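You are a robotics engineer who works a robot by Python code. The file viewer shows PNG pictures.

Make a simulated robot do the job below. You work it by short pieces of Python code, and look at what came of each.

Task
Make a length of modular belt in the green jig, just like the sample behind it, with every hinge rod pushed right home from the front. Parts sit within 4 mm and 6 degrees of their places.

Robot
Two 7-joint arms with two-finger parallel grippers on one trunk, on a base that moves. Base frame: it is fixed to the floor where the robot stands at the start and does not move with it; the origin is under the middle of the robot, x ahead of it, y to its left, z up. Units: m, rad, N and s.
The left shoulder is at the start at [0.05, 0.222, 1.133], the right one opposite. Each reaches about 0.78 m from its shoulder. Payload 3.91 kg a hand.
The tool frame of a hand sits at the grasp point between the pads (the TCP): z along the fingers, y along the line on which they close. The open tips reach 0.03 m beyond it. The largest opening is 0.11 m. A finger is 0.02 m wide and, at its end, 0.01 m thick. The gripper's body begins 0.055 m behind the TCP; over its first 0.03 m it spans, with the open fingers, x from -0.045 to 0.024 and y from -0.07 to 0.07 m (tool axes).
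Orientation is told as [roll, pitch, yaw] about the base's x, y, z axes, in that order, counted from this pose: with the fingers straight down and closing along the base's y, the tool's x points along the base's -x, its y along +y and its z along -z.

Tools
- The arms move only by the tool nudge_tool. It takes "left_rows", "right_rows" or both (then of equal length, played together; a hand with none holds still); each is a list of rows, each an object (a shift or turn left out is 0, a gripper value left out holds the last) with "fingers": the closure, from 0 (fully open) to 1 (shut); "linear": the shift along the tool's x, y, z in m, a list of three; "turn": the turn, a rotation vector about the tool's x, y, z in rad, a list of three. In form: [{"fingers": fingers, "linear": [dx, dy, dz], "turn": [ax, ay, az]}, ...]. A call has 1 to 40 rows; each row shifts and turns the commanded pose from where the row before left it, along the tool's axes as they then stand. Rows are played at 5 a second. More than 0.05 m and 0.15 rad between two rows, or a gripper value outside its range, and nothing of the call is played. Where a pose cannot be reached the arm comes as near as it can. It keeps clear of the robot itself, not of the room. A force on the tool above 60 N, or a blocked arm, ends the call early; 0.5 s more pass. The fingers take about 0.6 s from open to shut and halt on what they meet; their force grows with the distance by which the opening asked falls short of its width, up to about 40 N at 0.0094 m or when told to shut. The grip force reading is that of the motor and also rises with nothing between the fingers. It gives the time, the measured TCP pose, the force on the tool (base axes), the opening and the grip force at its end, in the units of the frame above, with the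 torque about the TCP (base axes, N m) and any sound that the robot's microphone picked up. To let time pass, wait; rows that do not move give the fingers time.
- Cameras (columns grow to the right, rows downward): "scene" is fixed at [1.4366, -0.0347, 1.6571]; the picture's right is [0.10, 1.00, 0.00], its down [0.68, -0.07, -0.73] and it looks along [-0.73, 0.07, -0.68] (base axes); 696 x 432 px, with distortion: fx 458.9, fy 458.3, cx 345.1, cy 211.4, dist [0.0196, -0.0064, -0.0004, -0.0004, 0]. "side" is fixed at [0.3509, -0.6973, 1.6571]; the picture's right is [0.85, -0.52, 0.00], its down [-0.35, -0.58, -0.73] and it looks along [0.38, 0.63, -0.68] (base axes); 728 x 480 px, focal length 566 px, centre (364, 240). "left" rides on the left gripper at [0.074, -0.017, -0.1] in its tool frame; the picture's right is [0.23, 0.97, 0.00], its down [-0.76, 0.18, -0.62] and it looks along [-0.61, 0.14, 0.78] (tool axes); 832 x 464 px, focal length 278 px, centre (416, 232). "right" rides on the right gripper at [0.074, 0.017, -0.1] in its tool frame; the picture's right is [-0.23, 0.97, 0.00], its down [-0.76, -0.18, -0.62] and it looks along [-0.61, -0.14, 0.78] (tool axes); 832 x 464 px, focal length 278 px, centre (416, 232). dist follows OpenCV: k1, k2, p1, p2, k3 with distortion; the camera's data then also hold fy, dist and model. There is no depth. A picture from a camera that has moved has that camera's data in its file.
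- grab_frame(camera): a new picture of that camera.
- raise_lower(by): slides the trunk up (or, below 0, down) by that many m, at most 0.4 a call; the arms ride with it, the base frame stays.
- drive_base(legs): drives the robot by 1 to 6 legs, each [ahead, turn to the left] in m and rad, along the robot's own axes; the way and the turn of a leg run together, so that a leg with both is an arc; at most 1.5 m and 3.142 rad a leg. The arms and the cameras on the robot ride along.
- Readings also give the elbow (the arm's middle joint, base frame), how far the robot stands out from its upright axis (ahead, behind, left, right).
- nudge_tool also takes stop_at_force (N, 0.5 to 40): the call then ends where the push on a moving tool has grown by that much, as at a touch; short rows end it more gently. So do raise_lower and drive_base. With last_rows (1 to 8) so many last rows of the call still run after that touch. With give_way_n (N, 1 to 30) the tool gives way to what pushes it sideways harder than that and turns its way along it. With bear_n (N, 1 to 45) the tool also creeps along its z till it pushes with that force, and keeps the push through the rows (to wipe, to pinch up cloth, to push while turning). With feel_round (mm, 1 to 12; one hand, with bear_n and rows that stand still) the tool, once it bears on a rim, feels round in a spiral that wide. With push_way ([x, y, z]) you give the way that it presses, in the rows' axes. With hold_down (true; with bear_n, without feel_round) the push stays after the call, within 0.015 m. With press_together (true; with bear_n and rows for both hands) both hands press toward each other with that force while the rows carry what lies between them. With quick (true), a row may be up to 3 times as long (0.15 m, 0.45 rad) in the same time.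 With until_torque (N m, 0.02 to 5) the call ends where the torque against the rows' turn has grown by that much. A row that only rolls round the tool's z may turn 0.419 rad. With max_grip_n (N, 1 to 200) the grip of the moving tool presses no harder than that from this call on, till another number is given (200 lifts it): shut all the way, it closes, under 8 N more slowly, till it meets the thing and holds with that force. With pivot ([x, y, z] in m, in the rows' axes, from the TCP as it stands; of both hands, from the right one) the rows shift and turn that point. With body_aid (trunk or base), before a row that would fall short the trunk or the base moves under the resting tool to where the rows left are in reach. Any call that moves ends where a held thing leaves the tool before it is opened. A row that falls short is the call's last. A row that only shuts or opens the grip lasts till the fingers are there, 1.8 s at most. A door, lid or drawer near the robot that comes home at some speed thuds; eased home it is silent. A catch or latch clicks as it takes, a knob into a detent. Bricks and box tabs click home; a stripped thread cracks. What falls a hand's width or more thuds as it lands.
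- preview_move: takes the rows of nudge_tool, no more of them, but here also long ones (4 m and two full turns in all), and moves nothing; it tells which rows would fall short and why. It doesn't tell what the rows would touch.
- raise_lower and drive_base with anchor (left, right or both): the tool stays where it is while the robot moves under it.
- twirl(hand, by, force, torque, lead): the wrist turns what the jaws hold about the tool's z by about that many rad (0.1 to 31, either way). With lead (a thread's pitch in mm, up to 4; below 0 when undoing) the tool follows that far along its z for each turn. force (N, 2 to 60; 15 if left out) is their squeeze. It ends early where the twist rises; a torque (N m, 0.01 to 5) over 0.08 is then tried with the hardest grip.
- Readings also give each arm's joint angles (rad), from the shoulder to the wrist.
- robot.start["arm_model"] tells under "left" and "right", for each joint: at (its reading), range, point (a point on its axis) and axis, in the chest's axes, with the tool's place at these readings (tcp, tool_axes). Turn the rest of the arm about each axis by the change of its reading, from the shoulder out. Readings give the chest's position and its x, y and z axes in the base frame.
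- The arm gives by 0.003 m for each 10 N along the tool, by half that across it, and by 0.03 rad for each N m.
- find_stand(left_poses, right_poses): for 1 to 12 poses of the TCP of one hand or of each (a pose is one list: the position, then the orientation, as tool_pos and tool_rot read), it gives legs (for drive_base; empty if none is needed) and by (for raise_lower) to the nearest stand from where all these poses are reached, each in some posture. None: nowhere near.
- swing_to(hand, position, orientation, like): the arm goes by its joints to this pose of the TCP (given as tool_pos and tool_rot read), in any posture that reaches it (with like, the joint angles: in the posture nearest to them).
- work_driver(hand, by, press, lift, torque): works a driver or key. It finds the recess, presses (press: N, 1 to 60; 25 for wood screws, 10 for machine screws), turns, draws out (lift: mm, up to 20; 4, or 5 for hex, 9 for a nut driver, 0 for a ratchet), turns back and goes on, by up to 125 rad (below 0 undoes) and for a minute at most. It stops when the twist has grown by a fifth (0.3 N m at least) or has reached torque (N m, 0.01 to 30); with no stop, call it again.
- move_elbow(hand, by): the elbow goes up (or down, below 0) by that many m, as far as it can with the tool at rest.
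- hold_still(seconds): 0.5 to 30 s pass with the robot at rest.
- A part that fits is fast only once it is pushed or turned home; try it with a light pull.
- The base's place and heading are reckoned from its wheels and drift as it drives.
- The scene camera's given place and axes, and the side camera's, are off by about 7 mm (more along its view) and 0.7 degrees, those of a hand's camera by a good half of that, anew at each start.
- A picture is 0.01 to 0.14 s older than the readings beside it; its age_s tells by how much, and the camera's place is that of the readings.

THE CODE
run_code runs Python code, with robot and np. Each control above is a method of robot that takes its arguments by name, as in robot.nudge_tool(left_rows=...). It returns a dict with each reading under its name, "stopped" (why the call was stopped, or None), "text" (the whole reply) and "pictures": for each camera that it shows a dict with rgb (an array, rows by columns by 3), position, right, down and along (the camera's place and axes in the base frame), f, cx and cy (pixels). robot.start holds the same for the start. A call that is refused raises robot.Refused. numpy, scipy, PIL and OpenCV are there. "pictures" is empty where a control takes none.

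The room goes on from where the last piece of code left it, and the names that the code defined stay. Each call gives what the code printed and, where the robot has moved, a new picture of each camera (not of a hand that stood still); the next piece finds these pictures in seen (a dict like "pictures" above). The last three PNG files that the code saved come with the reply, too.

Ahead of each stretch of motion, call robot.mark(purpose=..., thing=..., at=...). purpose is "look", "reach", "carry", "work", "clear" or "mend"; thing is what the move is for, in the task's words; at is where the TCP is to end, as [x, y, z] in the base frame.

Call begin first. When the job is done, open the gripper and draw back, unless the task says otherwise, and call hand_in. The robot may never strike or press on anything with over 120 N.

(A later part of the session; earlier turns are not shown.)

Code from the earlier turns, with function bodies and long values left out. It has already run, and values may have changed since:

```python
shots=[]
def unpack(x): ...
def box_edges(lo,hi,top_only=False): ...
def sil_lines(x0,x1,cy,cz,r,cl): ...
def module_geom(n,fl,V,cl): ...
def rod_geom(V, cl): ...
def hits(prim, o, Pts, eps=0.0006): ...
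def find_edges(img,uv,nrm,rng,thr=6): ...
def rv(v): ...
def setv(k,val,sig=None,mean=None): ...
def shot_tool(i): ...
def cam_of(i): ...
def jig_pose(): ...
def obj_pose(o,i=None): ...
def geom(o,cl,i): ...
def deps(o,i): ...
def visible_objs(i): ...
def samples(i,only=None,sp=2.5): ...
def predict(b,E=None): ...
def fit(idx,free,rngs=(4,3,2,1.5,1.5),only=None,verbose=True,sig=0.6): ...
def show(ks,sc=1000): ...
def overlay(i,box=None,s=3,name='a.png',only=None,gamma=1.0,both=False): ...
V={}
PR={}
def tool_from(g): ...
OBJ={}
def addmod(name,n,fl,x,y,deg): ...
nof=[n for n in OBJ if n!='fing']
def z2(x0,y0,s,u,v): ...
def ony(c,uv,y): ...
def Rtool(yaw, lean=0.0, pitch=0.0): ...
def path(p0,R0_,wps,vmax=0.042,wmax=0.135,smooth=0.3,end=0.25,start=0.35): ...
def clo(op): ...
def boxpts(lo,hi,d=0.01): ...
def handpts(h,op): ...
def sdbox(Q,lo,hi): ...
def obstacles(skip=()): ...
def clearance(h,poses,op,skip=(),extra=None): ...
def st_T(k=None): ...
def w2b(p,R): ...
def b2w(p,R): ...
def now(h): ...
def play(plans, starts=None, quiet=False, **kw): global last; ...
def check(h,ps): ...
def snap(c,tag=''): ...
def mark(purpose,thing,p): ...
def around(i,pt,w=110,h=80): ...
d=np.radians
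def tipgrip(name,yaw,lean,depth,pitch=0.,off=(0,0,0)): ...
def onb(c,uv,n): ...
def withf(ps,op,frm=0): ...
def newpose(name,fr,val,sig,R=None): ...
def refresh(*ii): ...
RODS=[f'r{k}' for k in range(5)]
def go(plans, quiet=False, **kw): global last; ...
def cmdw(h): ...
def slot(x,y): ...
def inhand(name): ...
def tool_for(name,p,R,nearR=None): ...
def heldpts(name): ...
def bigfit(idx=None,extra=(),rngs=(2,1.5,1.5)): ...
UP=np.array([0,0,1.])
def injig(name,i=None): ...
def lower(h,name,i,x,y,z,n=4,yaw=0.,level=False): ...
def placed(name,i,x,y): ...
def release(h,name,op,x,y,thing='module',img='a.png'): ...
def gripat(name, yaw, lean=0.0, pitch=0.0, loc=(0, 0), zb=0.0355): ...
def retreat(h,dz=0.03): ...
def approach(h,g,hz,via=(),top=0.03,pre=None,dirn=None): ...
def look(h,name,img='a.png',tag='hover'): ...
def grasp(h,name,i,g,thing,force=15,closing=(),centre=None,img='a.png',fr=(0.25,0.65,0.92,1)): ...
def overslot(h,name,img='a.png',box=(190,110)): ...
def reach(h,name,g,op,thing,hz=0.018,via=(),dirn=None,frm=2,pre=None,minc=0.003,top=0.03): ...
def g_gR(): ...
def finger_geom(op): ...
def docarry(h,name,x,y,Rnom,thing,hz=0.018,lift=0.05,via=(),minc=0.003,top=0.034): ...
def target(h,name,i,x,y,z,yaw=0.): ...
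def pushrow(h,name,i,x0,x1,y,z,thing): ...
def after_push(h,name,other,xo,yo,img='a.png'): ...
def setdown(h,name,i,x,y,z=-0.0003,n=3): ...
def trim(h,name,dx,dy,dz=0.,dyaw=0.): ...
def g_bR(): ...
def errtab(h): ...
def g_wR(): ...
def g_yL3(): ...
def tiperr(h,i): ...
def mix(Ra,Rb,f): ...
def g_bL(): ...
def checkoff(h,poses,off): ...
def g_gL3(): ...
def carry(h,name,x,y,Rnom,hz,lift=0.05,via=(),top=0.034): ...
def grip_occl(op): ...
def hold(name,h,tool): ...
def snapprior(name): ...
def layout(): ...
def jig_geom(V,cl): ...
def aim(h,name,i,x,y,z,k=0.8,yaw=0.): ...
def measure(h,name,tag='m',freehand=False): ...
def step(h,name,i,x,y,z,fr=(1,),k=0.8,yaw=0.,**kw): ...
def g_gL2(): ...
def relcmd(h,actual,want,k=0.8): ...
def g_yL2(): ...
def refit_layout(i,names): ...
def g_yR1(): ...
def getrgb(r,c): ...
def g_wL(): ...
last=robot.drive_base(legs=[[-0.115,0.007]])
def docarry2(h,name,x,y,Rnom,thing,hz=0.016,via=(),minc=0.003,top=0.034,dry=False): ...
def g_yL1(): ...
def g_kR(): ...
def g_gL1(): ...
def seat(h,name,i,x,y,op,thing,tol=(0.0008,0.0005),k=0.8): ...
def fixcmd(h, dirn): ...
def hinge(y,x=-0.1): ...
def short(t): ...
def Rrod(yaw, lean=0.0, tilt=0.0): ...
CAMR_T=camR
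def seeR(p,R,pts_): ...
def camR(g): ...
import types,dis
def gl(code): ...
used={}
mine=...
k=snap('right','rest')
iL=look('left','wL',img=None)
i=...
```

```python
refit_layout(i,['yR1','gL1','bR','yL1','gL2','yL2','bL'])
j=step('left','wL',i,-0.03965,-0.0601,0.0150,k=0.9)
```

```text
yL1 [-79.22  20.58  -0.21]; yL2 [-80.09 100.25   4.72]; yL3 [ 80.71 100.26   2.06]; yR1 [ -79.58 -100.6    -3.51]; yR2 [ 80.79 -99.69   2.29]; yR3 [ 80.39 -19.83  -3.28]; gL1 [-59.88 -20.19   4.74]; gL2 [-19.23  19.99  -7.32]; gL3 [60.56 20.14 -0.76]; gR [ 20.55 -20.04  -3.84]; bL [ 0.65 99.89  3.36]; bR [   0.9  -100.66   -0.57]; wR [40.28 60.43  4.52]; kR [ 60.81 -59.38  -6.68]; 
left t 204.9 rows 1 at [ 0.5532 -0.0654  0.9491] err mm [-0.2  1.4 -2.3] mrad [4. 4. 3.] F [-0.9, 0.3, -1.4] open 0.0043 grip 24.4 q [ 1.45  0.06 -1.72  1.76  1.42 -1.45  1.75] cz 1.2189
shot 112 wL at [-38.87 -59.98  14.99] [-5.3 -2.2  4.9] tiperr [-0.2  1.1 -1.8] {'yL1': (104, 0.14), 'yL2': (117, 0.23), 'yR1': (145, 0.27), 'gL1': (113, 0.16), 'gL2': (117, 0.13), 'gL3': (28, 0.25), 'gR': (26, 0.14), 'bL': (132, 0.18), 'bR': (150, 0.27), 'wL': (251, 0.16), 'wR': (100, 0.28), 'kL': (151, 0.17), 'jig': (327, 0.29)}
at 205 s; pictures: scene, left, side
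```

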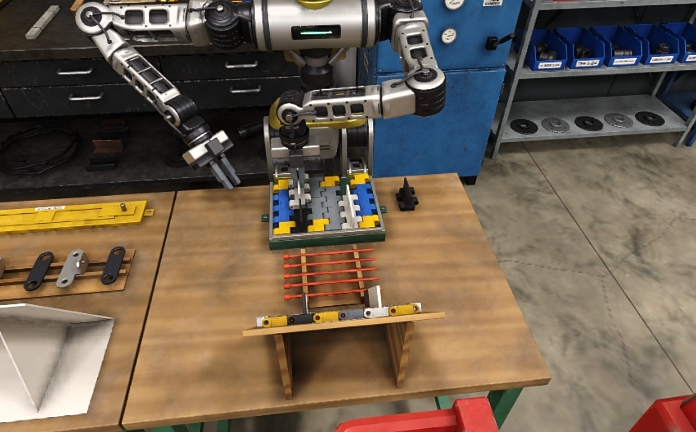

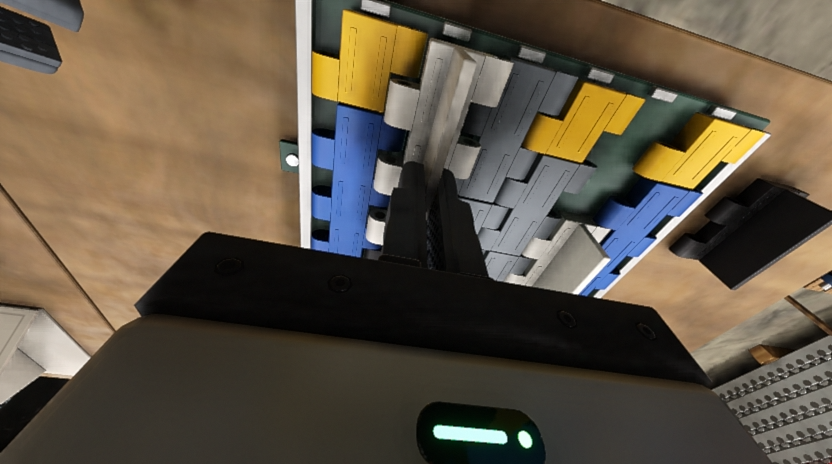

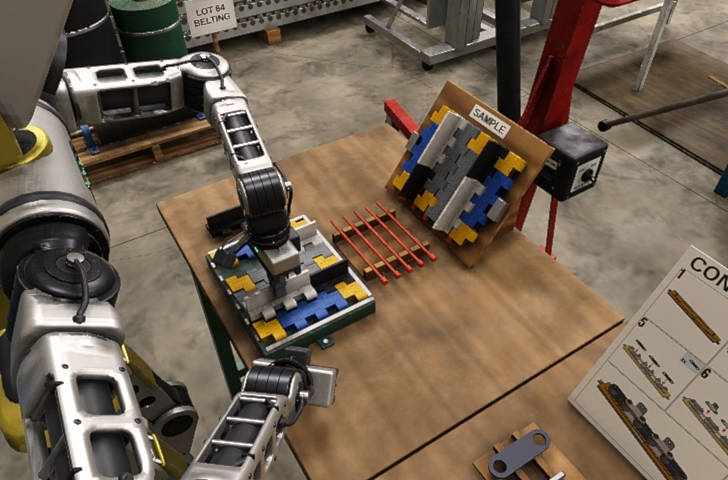

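```python
pc,Rc_=cmdw('left'); Rj=jig_pose()[1]
p1=pc+Rj@np.array([-0.0005,-0.0002,0]); Rn=rv([0,0,-0.003])@Rc_
go({'left':[[p1,Rn,None],[p1-UP*0.002,Rn,None],[p1-UP*0.005,Rn,None],[p1-UP*0.008,Rn,None]]},stop_at_force=4)
if last['stopped']: fixcmd('left',UP)
j=measure('left','wL'); overlay(j,around(j,obj_pose(OBJ['wL'],j)[0],190,120),4,'a.png',gamma=0.7)
```

```text
left t 206.1 rows 4 at [ 0.552  -0.0665  0.9408] err mm [-0.9  0.5 -2.6] mrad [ 4.  5. -1.] F [0.3, 0.3, -0.6] open 0.0043 grip 24.4 q [ 1.43  0.05 -1.73  1.75  1.4  -1.44  1.74] cz 1.2189
shot 113 wL at [-40.61 -60.51   6.43] [-5.2 -2.7 -3.4] tiperr [-1.5  0.7 -2.3] {'yL1': (107, 0.16), 'yL2': (125, 0.25), 'yR1': (142, 0.26), 'gL1': (151, 0.22), 'gL2': (125, 0.14), 'gL3': (19, 0.31), 'gR': (26, 0.18), 'bL': (131, 0.18), 'bR': (139, 0.61), 'wL': (248, 0.15), 'wR': (97, 0.28), 'kL': (144, 0.24), 'jig': (335, 0.3)}
at 206 s; pictures: scene, left, side, a.png
```

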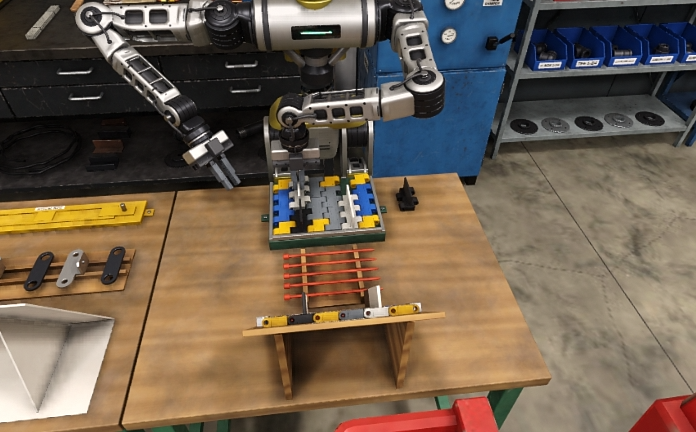

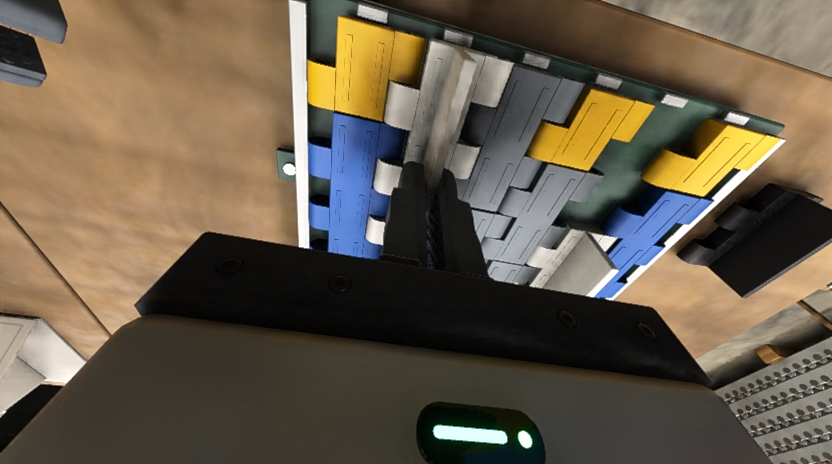

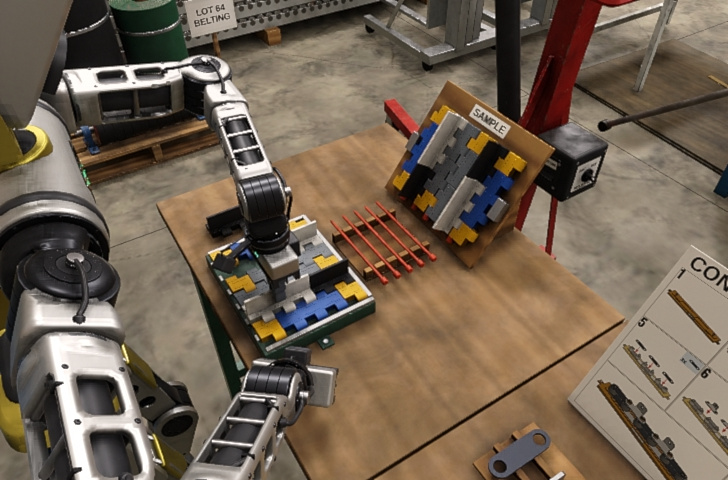

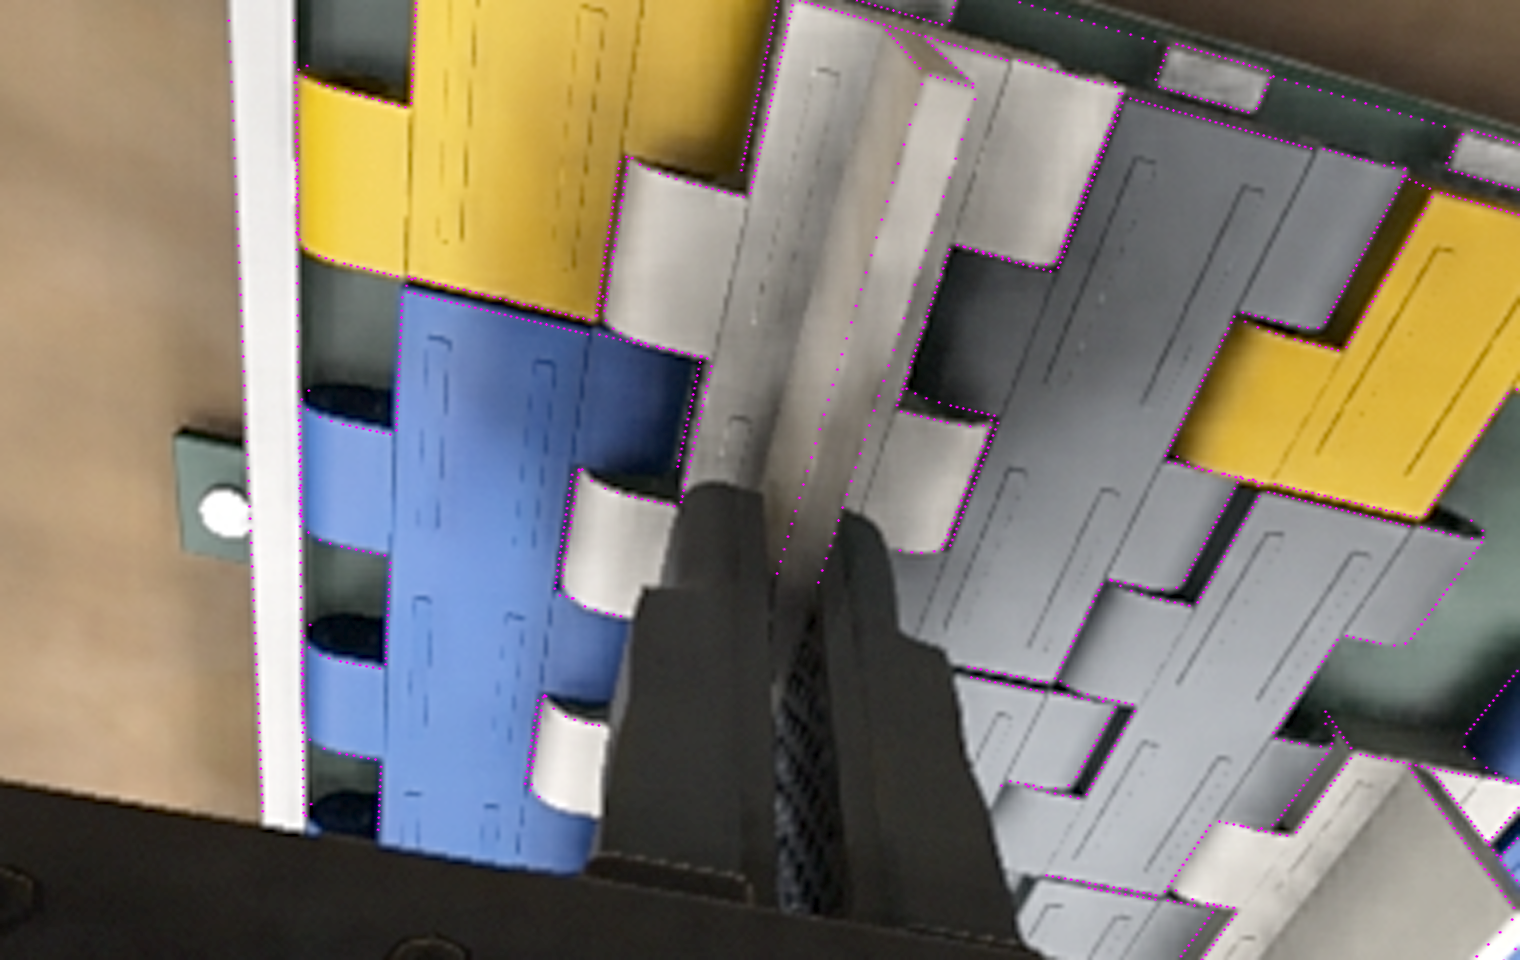

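```python
pc,Rc_=cmdw('left')
p1=pc+Rj@np.array([0.0008,0.0002,0]); Rn=rv([0,0,0.001])@Rc_
go({'left':[[p1-UP*0.0005,Rn,None],[p1-UP*0.003,Rn,None],[p1-UP*0.0058,Rn,None]]},stop_at_force=4)
if last['stopped']: fixcmd('left',UP)
j=measure('left','wL'); l,e=injig('wL',j)
if abs(l[1]+0.0602)<0.0006 and l[2]<0.0011 and abs(l[0]+0.0396)<0.001:
    i=release('left','wL',0.016,l[0],l[1],'white flight module'); refit_layout(i,['yR1','gL1','bR','wL','gR'])
else: overlay(j,around(j,obj_pose(OBJ['wL'],j)[0],190,120),4,'a.png',gamma=0.7)
```

```text
left t 207.0 rows 3 at [ 0.5533 -0.0666  0.9372] err mm [-0.4  0.2 -0.4] mrad [ 6.  3. -2.] F [-0.1, -0.9, -1.9] open 0.0043 grip 25.1 q [ 1.42  0.05 -1.74  1.74  1.4  -1.43  1.74] cz 1.2189
shot 114 wL at [-38.85 -60.4    1.66] [-5.7 -0.9 -2.8] tiperr [-0.5  0.6 -1.3] {'yL1': (112, 0.15), 'yL2': (132, 0.28), 'yR1': (145, 0.31), 'gL1': (157, 0.18), 'gL2': (124, 0.2), 'gL3': (17, 0.31), 'gR': (29, 0.24), 'bL': (137, 0.22), 'bR': (152, 0.53), 'wL': (247, 0.19), 'wR': (100, 0.27), 'kL': (134, 0.21), 'jig': (339, 0.28)}
at 207 s; pictures: scene, left, side, a.png
```

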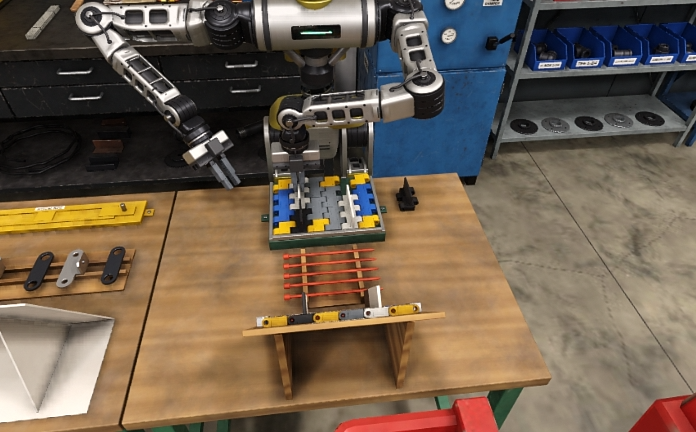

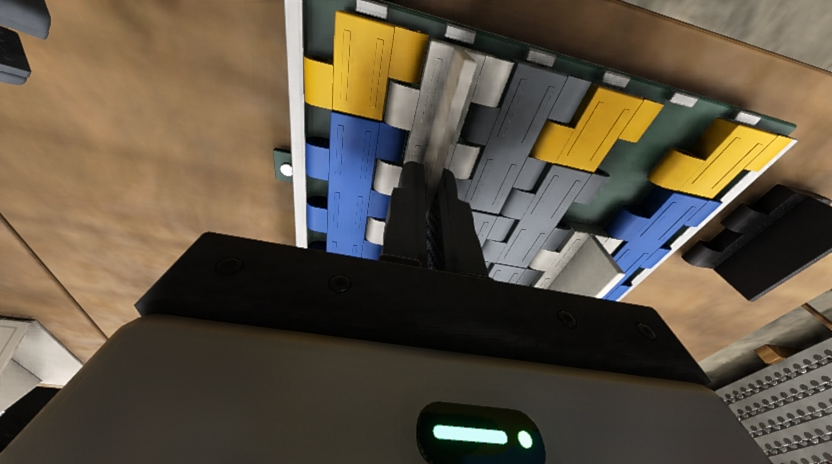

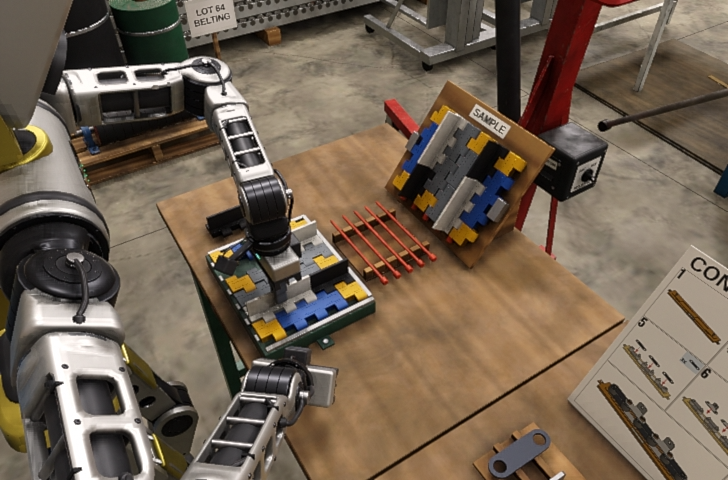

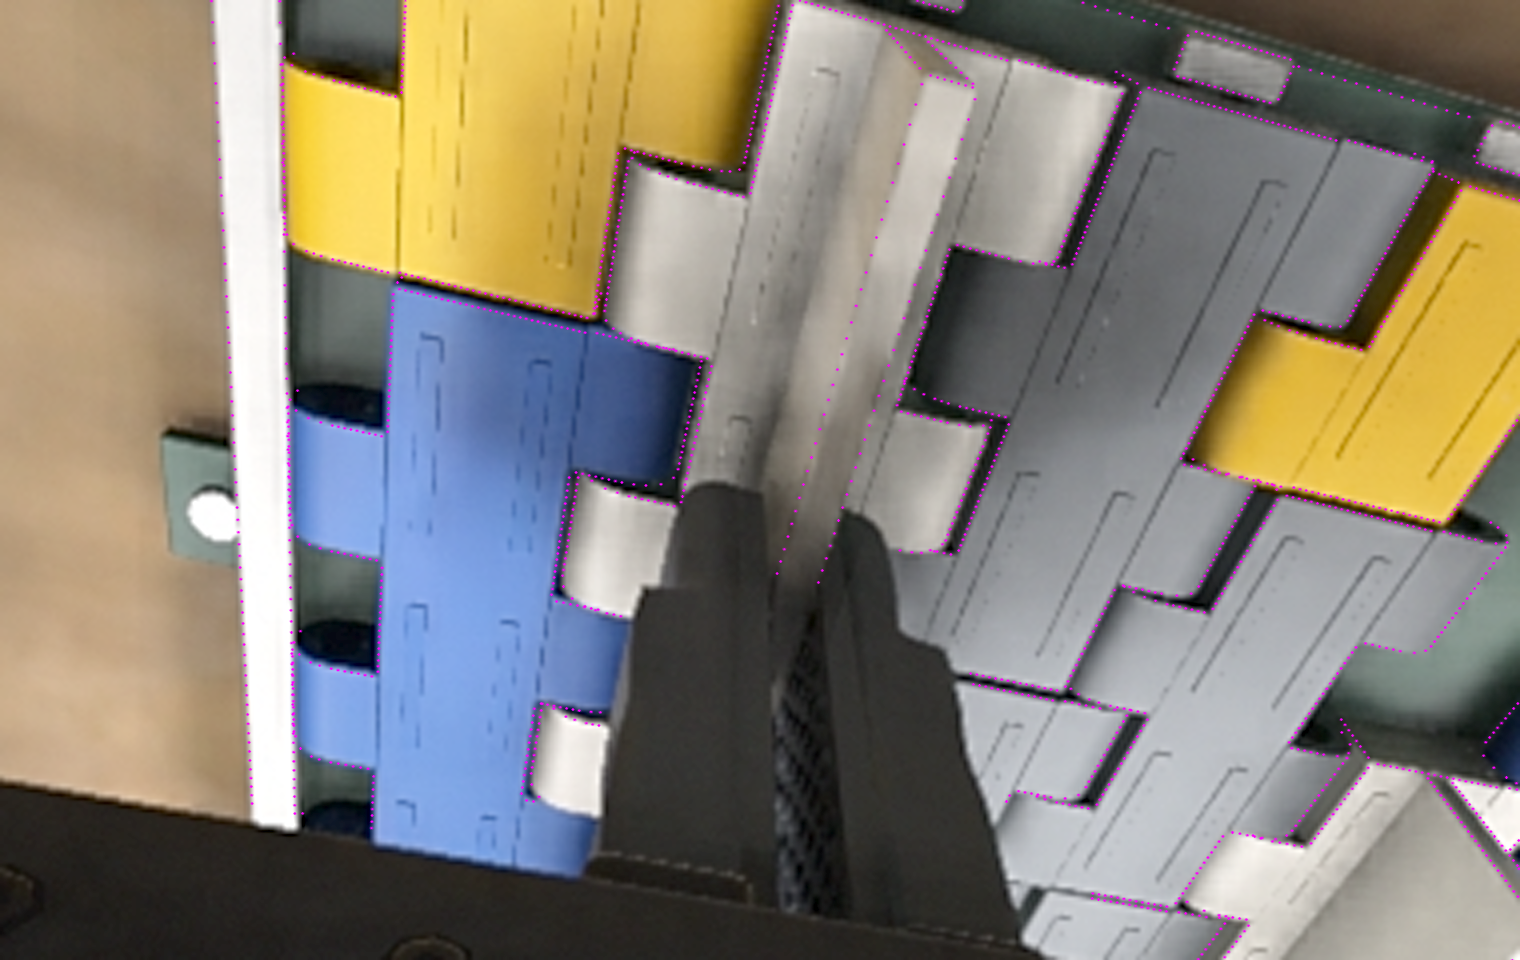

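```python
j=trim('left','wL',-0.0002,0.0001,-0.0013); l,e=injig('wL',j)
if abs(l[1]+0.0602)<0.0007 and l[2]<0.0012 and abs(l[0]+0.0396)<0.0011:
    i=release('left','wL',0.016,l[0],l[1],'white flight module'); refit_layout(i,['yR1','gL1','bR','wL','gR'])
```

```text
left t 207.6 rows 1 at [ 0.5522 -0.0663  0.9342] err mm [-1.3  0.4 -2.1] mrad [ 4.  3. -2.] F [-0.2, 0.6, 1.8] open 0.0043 grip 24.8 q [ 1.42  0.05 -1.74  1.74  1.39 -1.43  1.74] cz 1.2189
shot 115 now at [-39.34 -60.46   0.26] [-5.  -0.1 -3.3]
left t 208.1 rows 1 at [ 0.5522 -0.0664  0.9341] err mm [-1.3  0.3 -2.2] mrad [ 4. -0. -5.] F [-0.9, 0.1, -0.1] open 0.0163 grip 0.0 q [ 1.42  0.05 -1.74  1.75  1.39 -1.43  1.74] cz 1.2189
wL lies at [-39.35 -60.45  -1.44] fit (251, np.float64(0.15819244831791487))
yL1 [-79.22  20.58  -0.21]; yL2 [-80.09 100.25   4.72]; yL3 [ 80.71 100.26   2.06]; yR1 [ -79.74 -100.68    1.67]; yR2 [ 80.79 -99.69   2.29]; yR3 [ 80.39 -19.83  -3.28]; gL1 [-59.79 -20.16   4.3 ]; gL2 [-19.23  19.99  -7.32]; gL3 [60.56 20.14 -0.76]; gR [ 20.71 -19.86  -4.01]; bL [ 0.65 99.89  3.36]; bR [   0.31 -100.69    1.51]; wL [-39.39 -60.47  -1.83]; wR [40.28 60.43  4.52]; kR [ 60.81 -59.38  -6.68];
at 208 s; pictures: scene, left, side, a.png
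```

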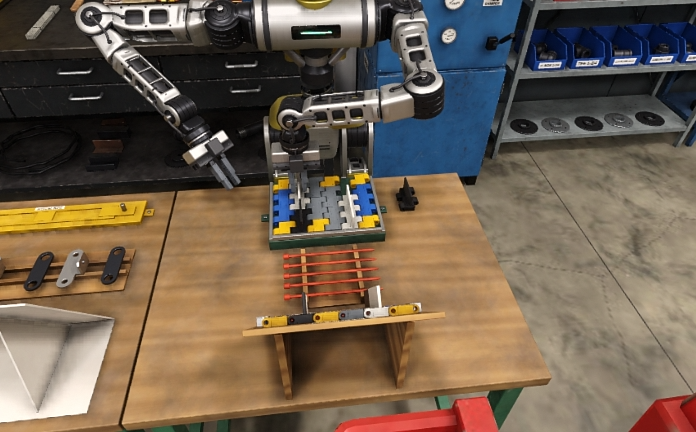

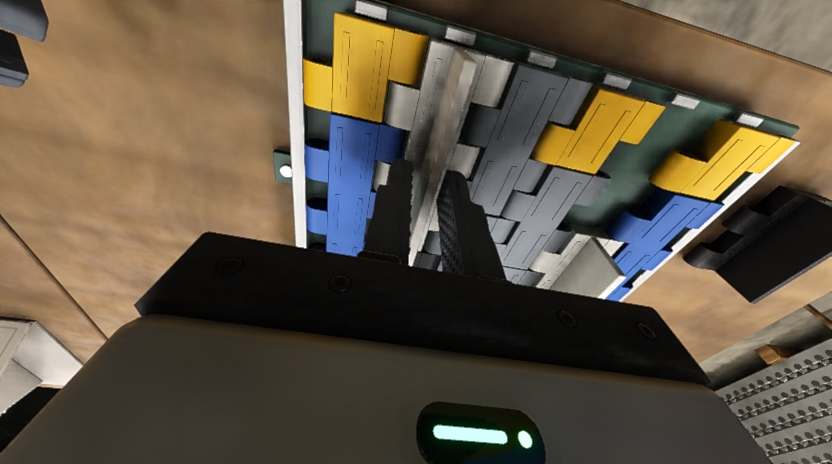

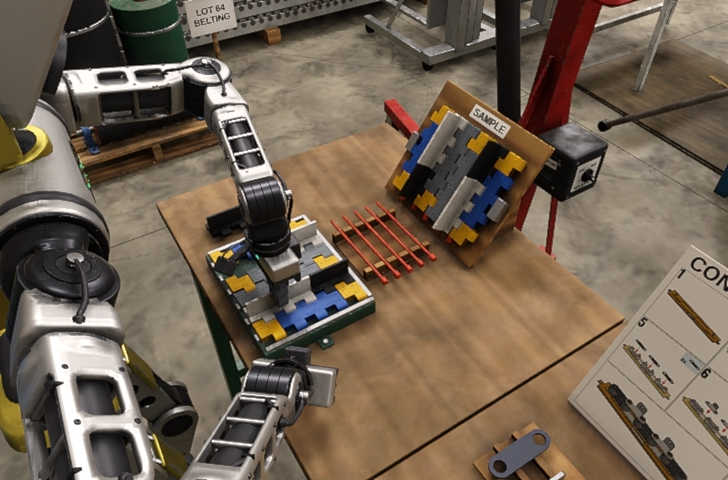

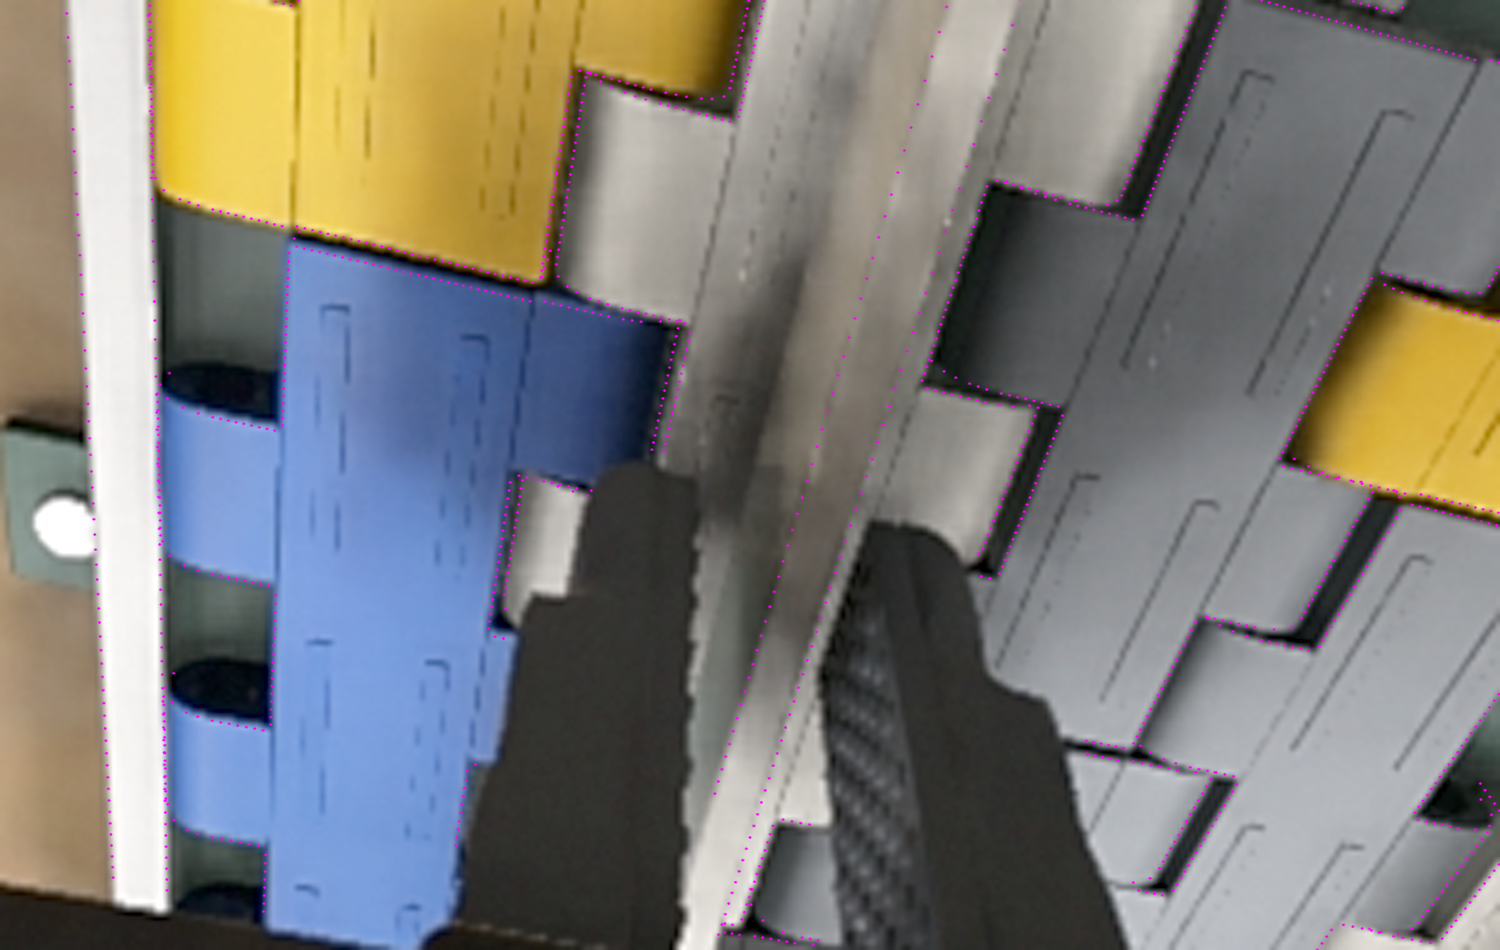

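```python
def g_kL(): return gripat('kL',V['kL_0'][2],loc=(0,0),zb=0.056)
g=g_kL(); print(g[0])
iL=reach('left','kL',g,0.022,'black flight module',hz=0.03,top=0.025,pre=retreat('left',0.042),via=[(np.array([0.55,-0.02,0.985]),Rtool(0.02)),(np.array([0.555,0.15,0.98]),Rtool(0.02))],frm=3)
```

```text
[0.558  0.2144 0.9049]
13 way [('fingers', 0.0116, 'kL', 9), ('body', 0.0908, 'kL', 9)] at grip [('fingers', 0.0087, 'kL', 0), ('body', 0.0608, 'kL', 0)] every row is in reach
left t 211.0 rows 13 at [0.5578 0.2151 0.9338] err mm [-0.2  0.7 -1.1] mrad [ 5.  5. -1.] F [1.5, -0.2, 0.0] open 0.0221 grip 0.0 q [ 1.43  1.05 -1.8   2.23  1.3  -1.35  1.25] cz 1.2206
shot 117 corr [-0.7 -0.1  0.9 -0.1  0.1  0.4] kL moved [ 0.35  0.2  -1.57] fit (184, np.float64(0.3033314570784684))
at 211 s; pictures: scene, left, side, a.png
```

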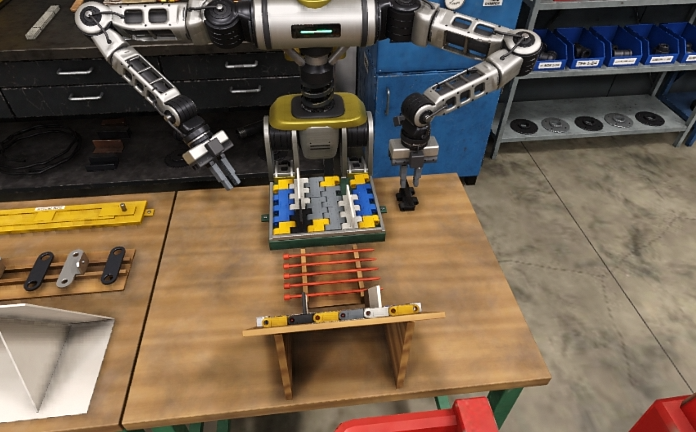

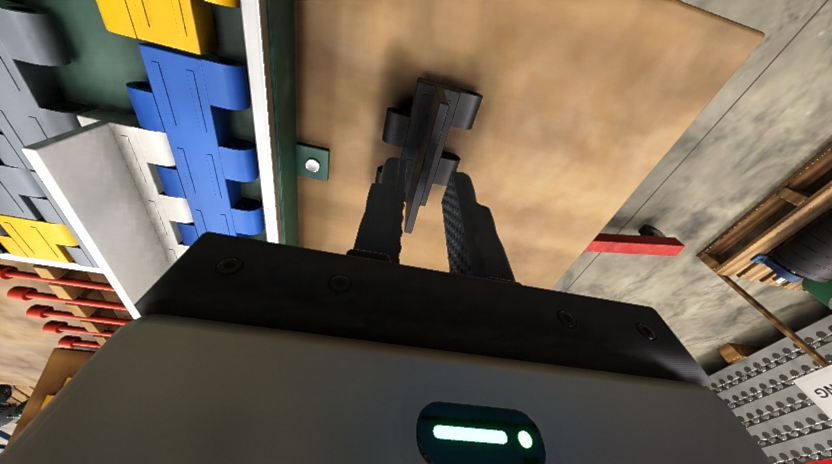

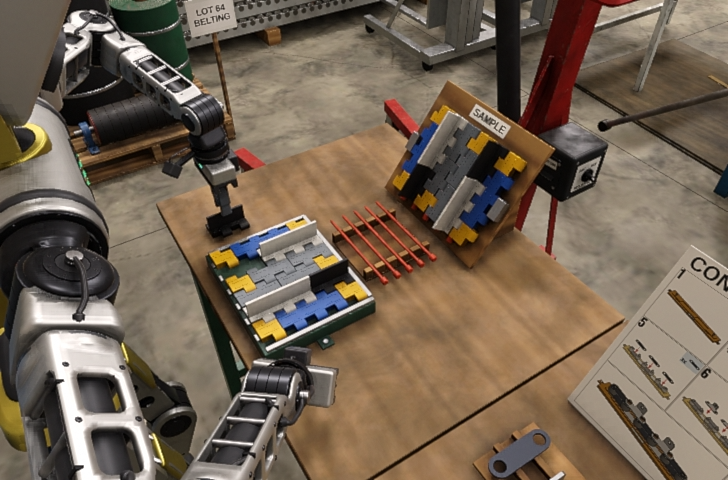

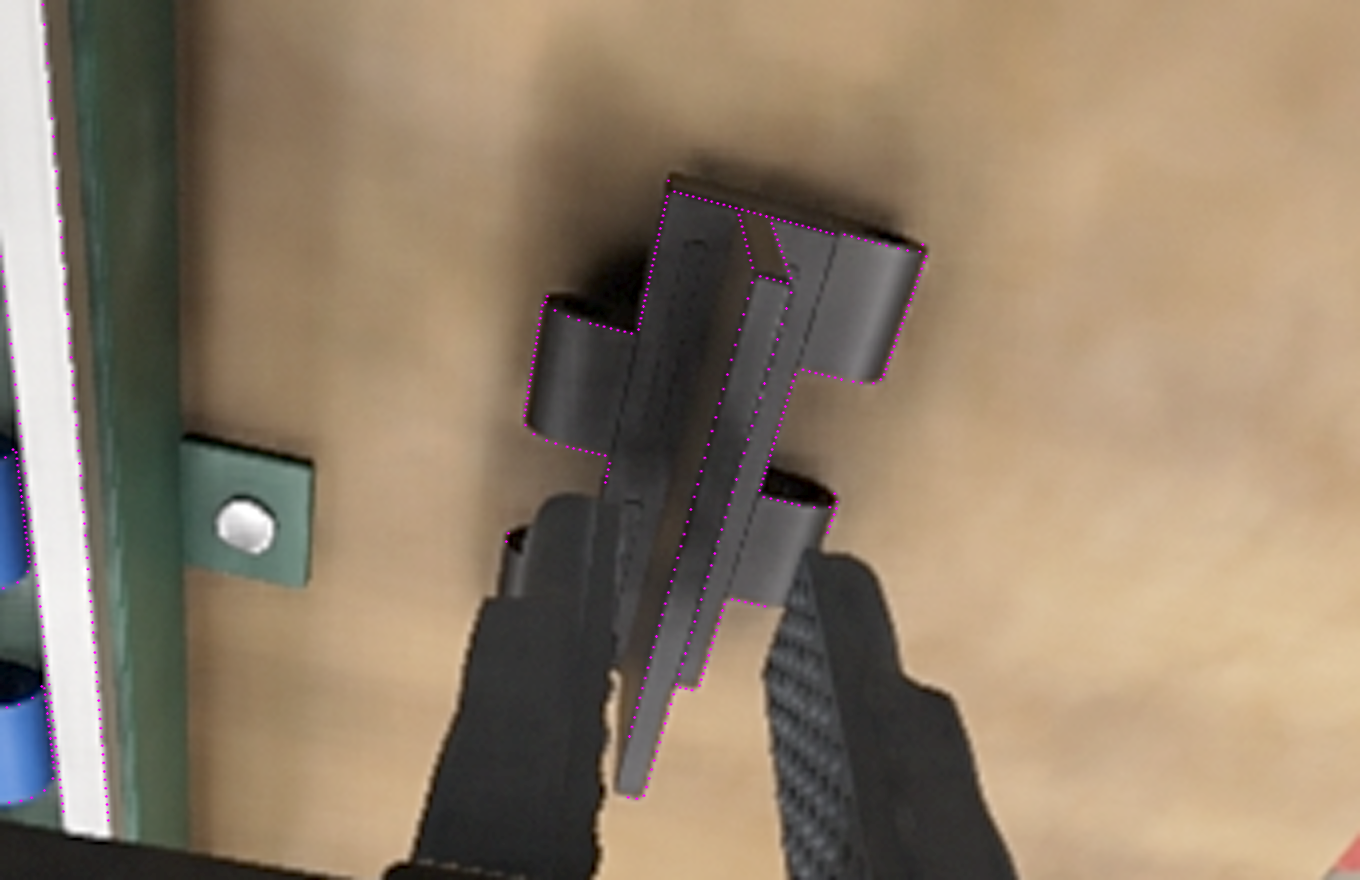

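```python
jL=grasp('left','kL',iL,g_kL(),'black flight module',force=25,centre=(0,0),img='b.png')
assert 0.003<last['left_opening']<0.005
i=docarry('left','kL',-0.0632,0.0603,Rtool(0),'black flight module',hz=0.017,lift=0.06,via=[(np.array([0.532,0.15,0.978]),Rtool(0.02))],top=0.024)
```

```text
go 28.8 side [ 1.3 -0.3  0. ]
left t 214.2 rows 5 at [0.5593 0.2154 0.9031] err mm [-0.1  1.3 -3.1] mrad [-4. -1.  5.] F [0.1, 0.1, 0.5] open 0.0038 grip 24.5 q [ 1.36  1.03 -1.83  2.18  1.22 -1.28  1.25] cz 1.2206
actual-want [ 1.3  0.1 -1. ] [-6. -4.  3.]
in hand [ 2.1  0.3 55.7  3.   1.6  5.1] was [ 2.1  0.  55. ] {(118, 'kL'): (182, np.float64(0.26426370441914304))}
11 [('fingers', 0.0305, 'yL2', 9), ('body', 0.079, 'wR', 9), ('held', 0.0031, 'wR', 5)] every row is in reach
left t 216.9 rows 11 at [0.5308 0.0549 0.9508] err mm [ 1.4  1.3 -2. ] mrad [ 4. -0.  4.] F [-0.4, 0.0, 0.6] open 0.0038 grip 24.6 q [ 1.44  0.47 -1.74  2.17  1.34 -1.45  1.74] cz 1.2171
shot 119 corr [-1.  -0.3 -0.1 -0.8 -0.2 -0.1] slip [ 0.6 -0.7 -1.  -3.4 -1.9 -4.8] 
  in jig [-62.4   60.11  17.35] [ 0.6 -3.1 -2.7] {'yL1': (114, 0.27), 'yL2': (72, 0.2), 'yR1': (89, 0.29), 'gL1': (186, 0.2), 'gL2': (119, 0.24), 'gL3': (15, 0.24), 'gR': (65, 0.19), 'bL': (61, 0.16), 'bR': (101, 0.16), 'wL': (213, 0.23), 'wR': (10, 0.2), 'kL': (177, 0.37), 'kR': (14, 0.74), 'jig': (283, 0.3)}
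at 217 s; pictures: scene, left, side, b.png, a.png
```

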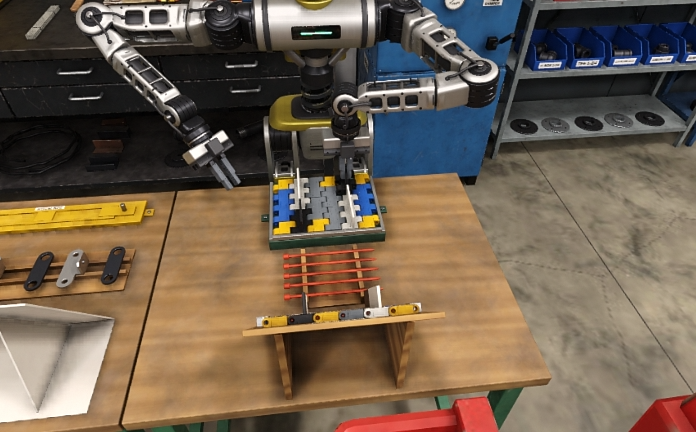

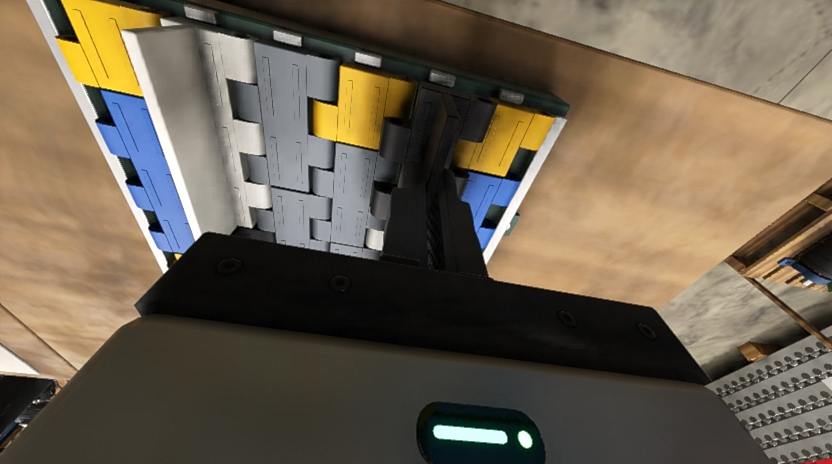

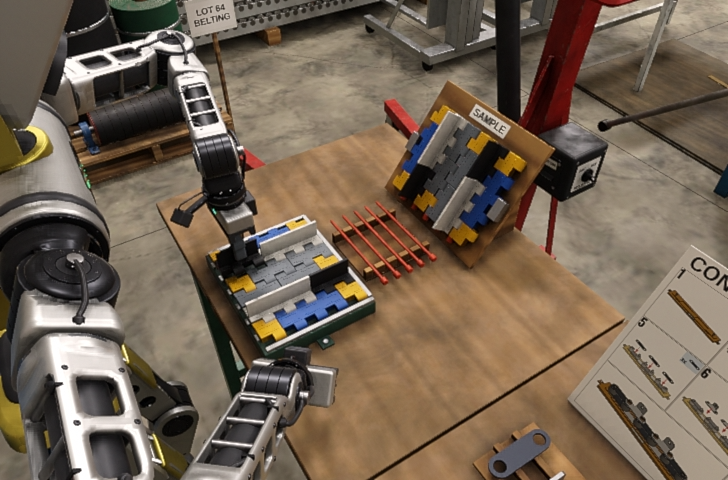

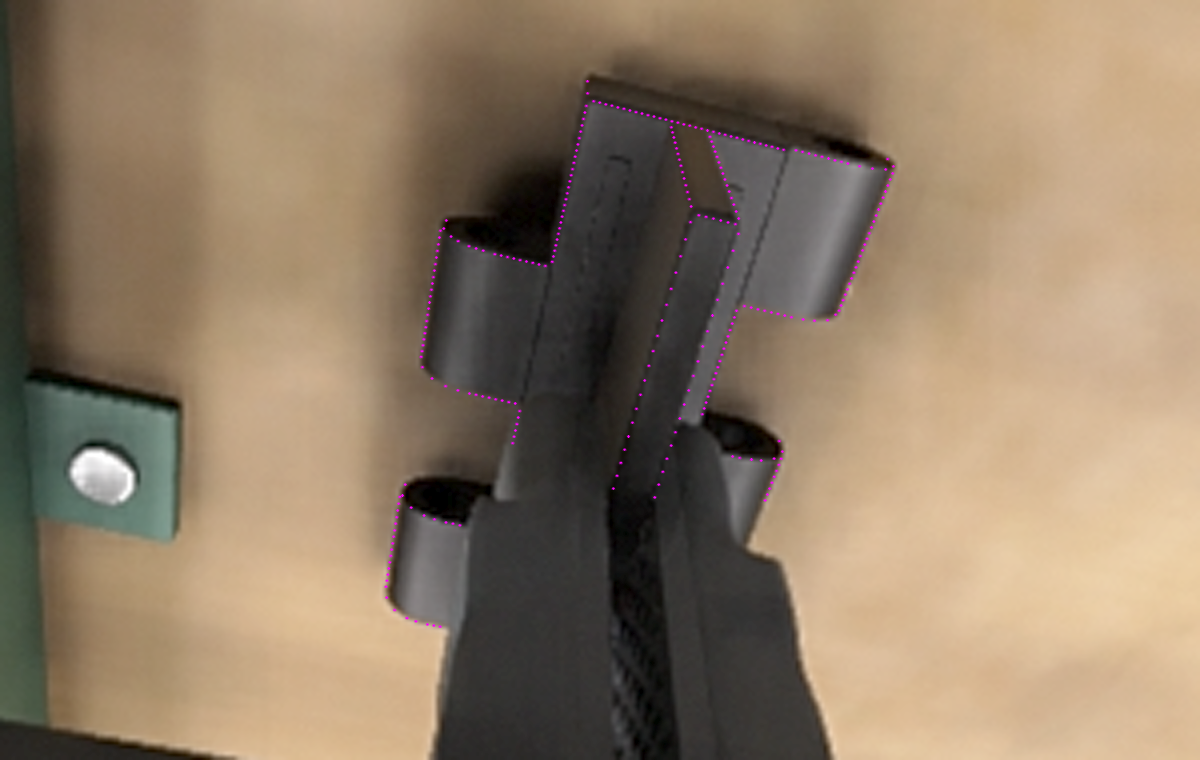

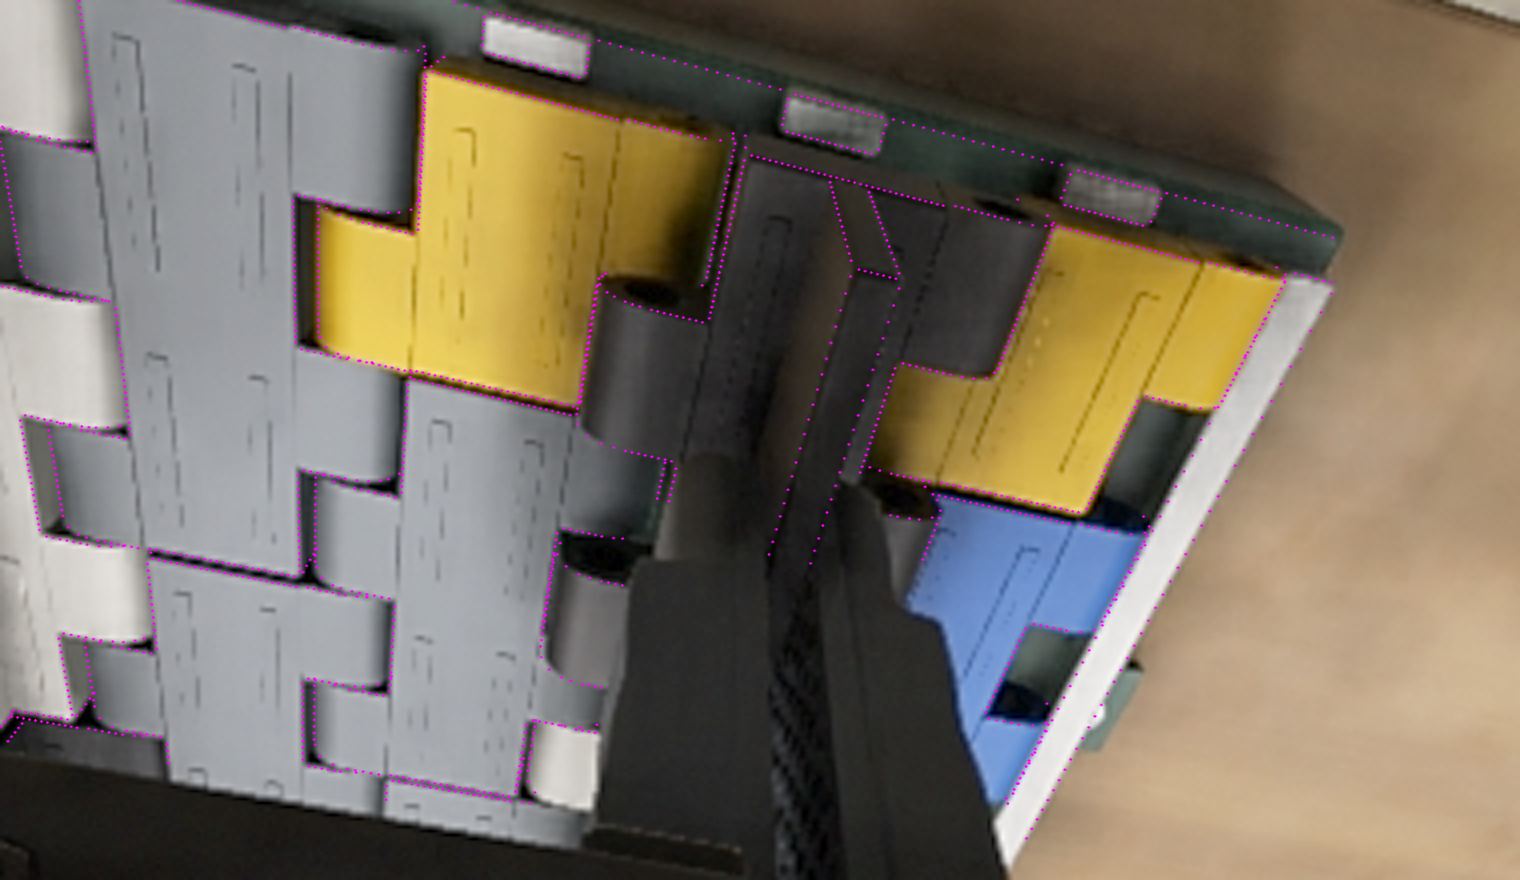

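```python
k=OBJ['kL']['key']; print(V[k]*1000, PR[k])
PR[k]=(np.array([0.0021,0.0,0.0552,0,0,0]),np.array([0.0003,0.0001,0.0002,0.003,0.003,0.003])); V[k]=PR[k][0].copy()
fit([jL,i],[k,f's{i}'],rngs=(2,1.5,1.5),only=nof); print(np.round(V[k]*1000,2),{k_:v for k_,v in fit.per.items() if k_[1]=='kL'}); print(injig('kL',i))
refit_layout(i,['yL1','yL2','gL2','bL'])
j=step('left','kL',i,-0.0596,0.0603,0.0152,k=0.9)
```

```text
[ 2.6999 -0.3961 54.6821 -0.3941 -0.3571  0.2128] (array([0.0021, 0.    , 0.055 , 0.    , 0.    , 0.    ]), array([0.0008, 0.0003, 0.0006, 0.005 , 0.005 , 0.005 ]))
n 2163 median |r| 0.26 px
[ 2.2   0.03 55.38  1.34  1.16  2.88] {(118, 'kL'): (183, np.float64(0.40008168667552013)), (119, 'kL'): (175, np.float64(0.4014772325754209))}
(array([-0.0619,  0.0605,  0.0167]), array([ 0.0024, -0.0016, -0.0001]))
yL1 [-79.12  20.41  -0.57]; yL2 [-79.97 100.42   3.66]; yL3 [ 80.71 100.26   2.06]; yR1 [ -79.74 -100.68    1.67]; yR2 [ 80.79 -99.69   2.29]; yR3 [ 80.39 -19.83  -3.28]; gL1 [-59.79 -20.16   4.3 ]; gL2 [-19.09  20.04  -6.3 ]; gL3 [60.56 20.14 -0.76]; gR [ 20.71 -19.86  -4.01]; bL [  0.66 100.02   1.64]; bR [   0.31 -100.69    1.51]; wL [-39.39 -60.47  -1.83]; wR [40.28 60.43  4.52]; kR [ 60.81 -59.38  -6.68]; 
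left t 217.5 rows 1 at [0.5322 0.0546 0.9508] err mm [ 0.3  1.  -0.4] mrad [ 6. -2.  1.] F [0.5, -0.1, -0.7] open 0.0038 grip 24.7 q [ 1.44  0.47 -1.74  2.16  1.34 -1.45  1.73] cz 1.2171
shot 120 kL at [-59.5   60.16  16.28] [ 2.7 -1.5 -1.3] tiperr [ 0.2  0.7 -0.7] {'yL1': (127, 0.18), 'yL2': (77, 0.21), 'yR1': (81, 0.31), 'gL1': (189, 0.21), 'gL2': (120, 0.18), 'gL3': (16, 0.32), 'gR': (67, 0.15), 'bL': (64, 0.14), 'bR': (103, 0.17), 'wL': (223, 0.24), 'wR': (9, 0.28), 'kL': (181, 0.36), 'kR': (15, 0.41), 'jig': (281, 0.25)}
at 217 s; pictures: scene, side
```

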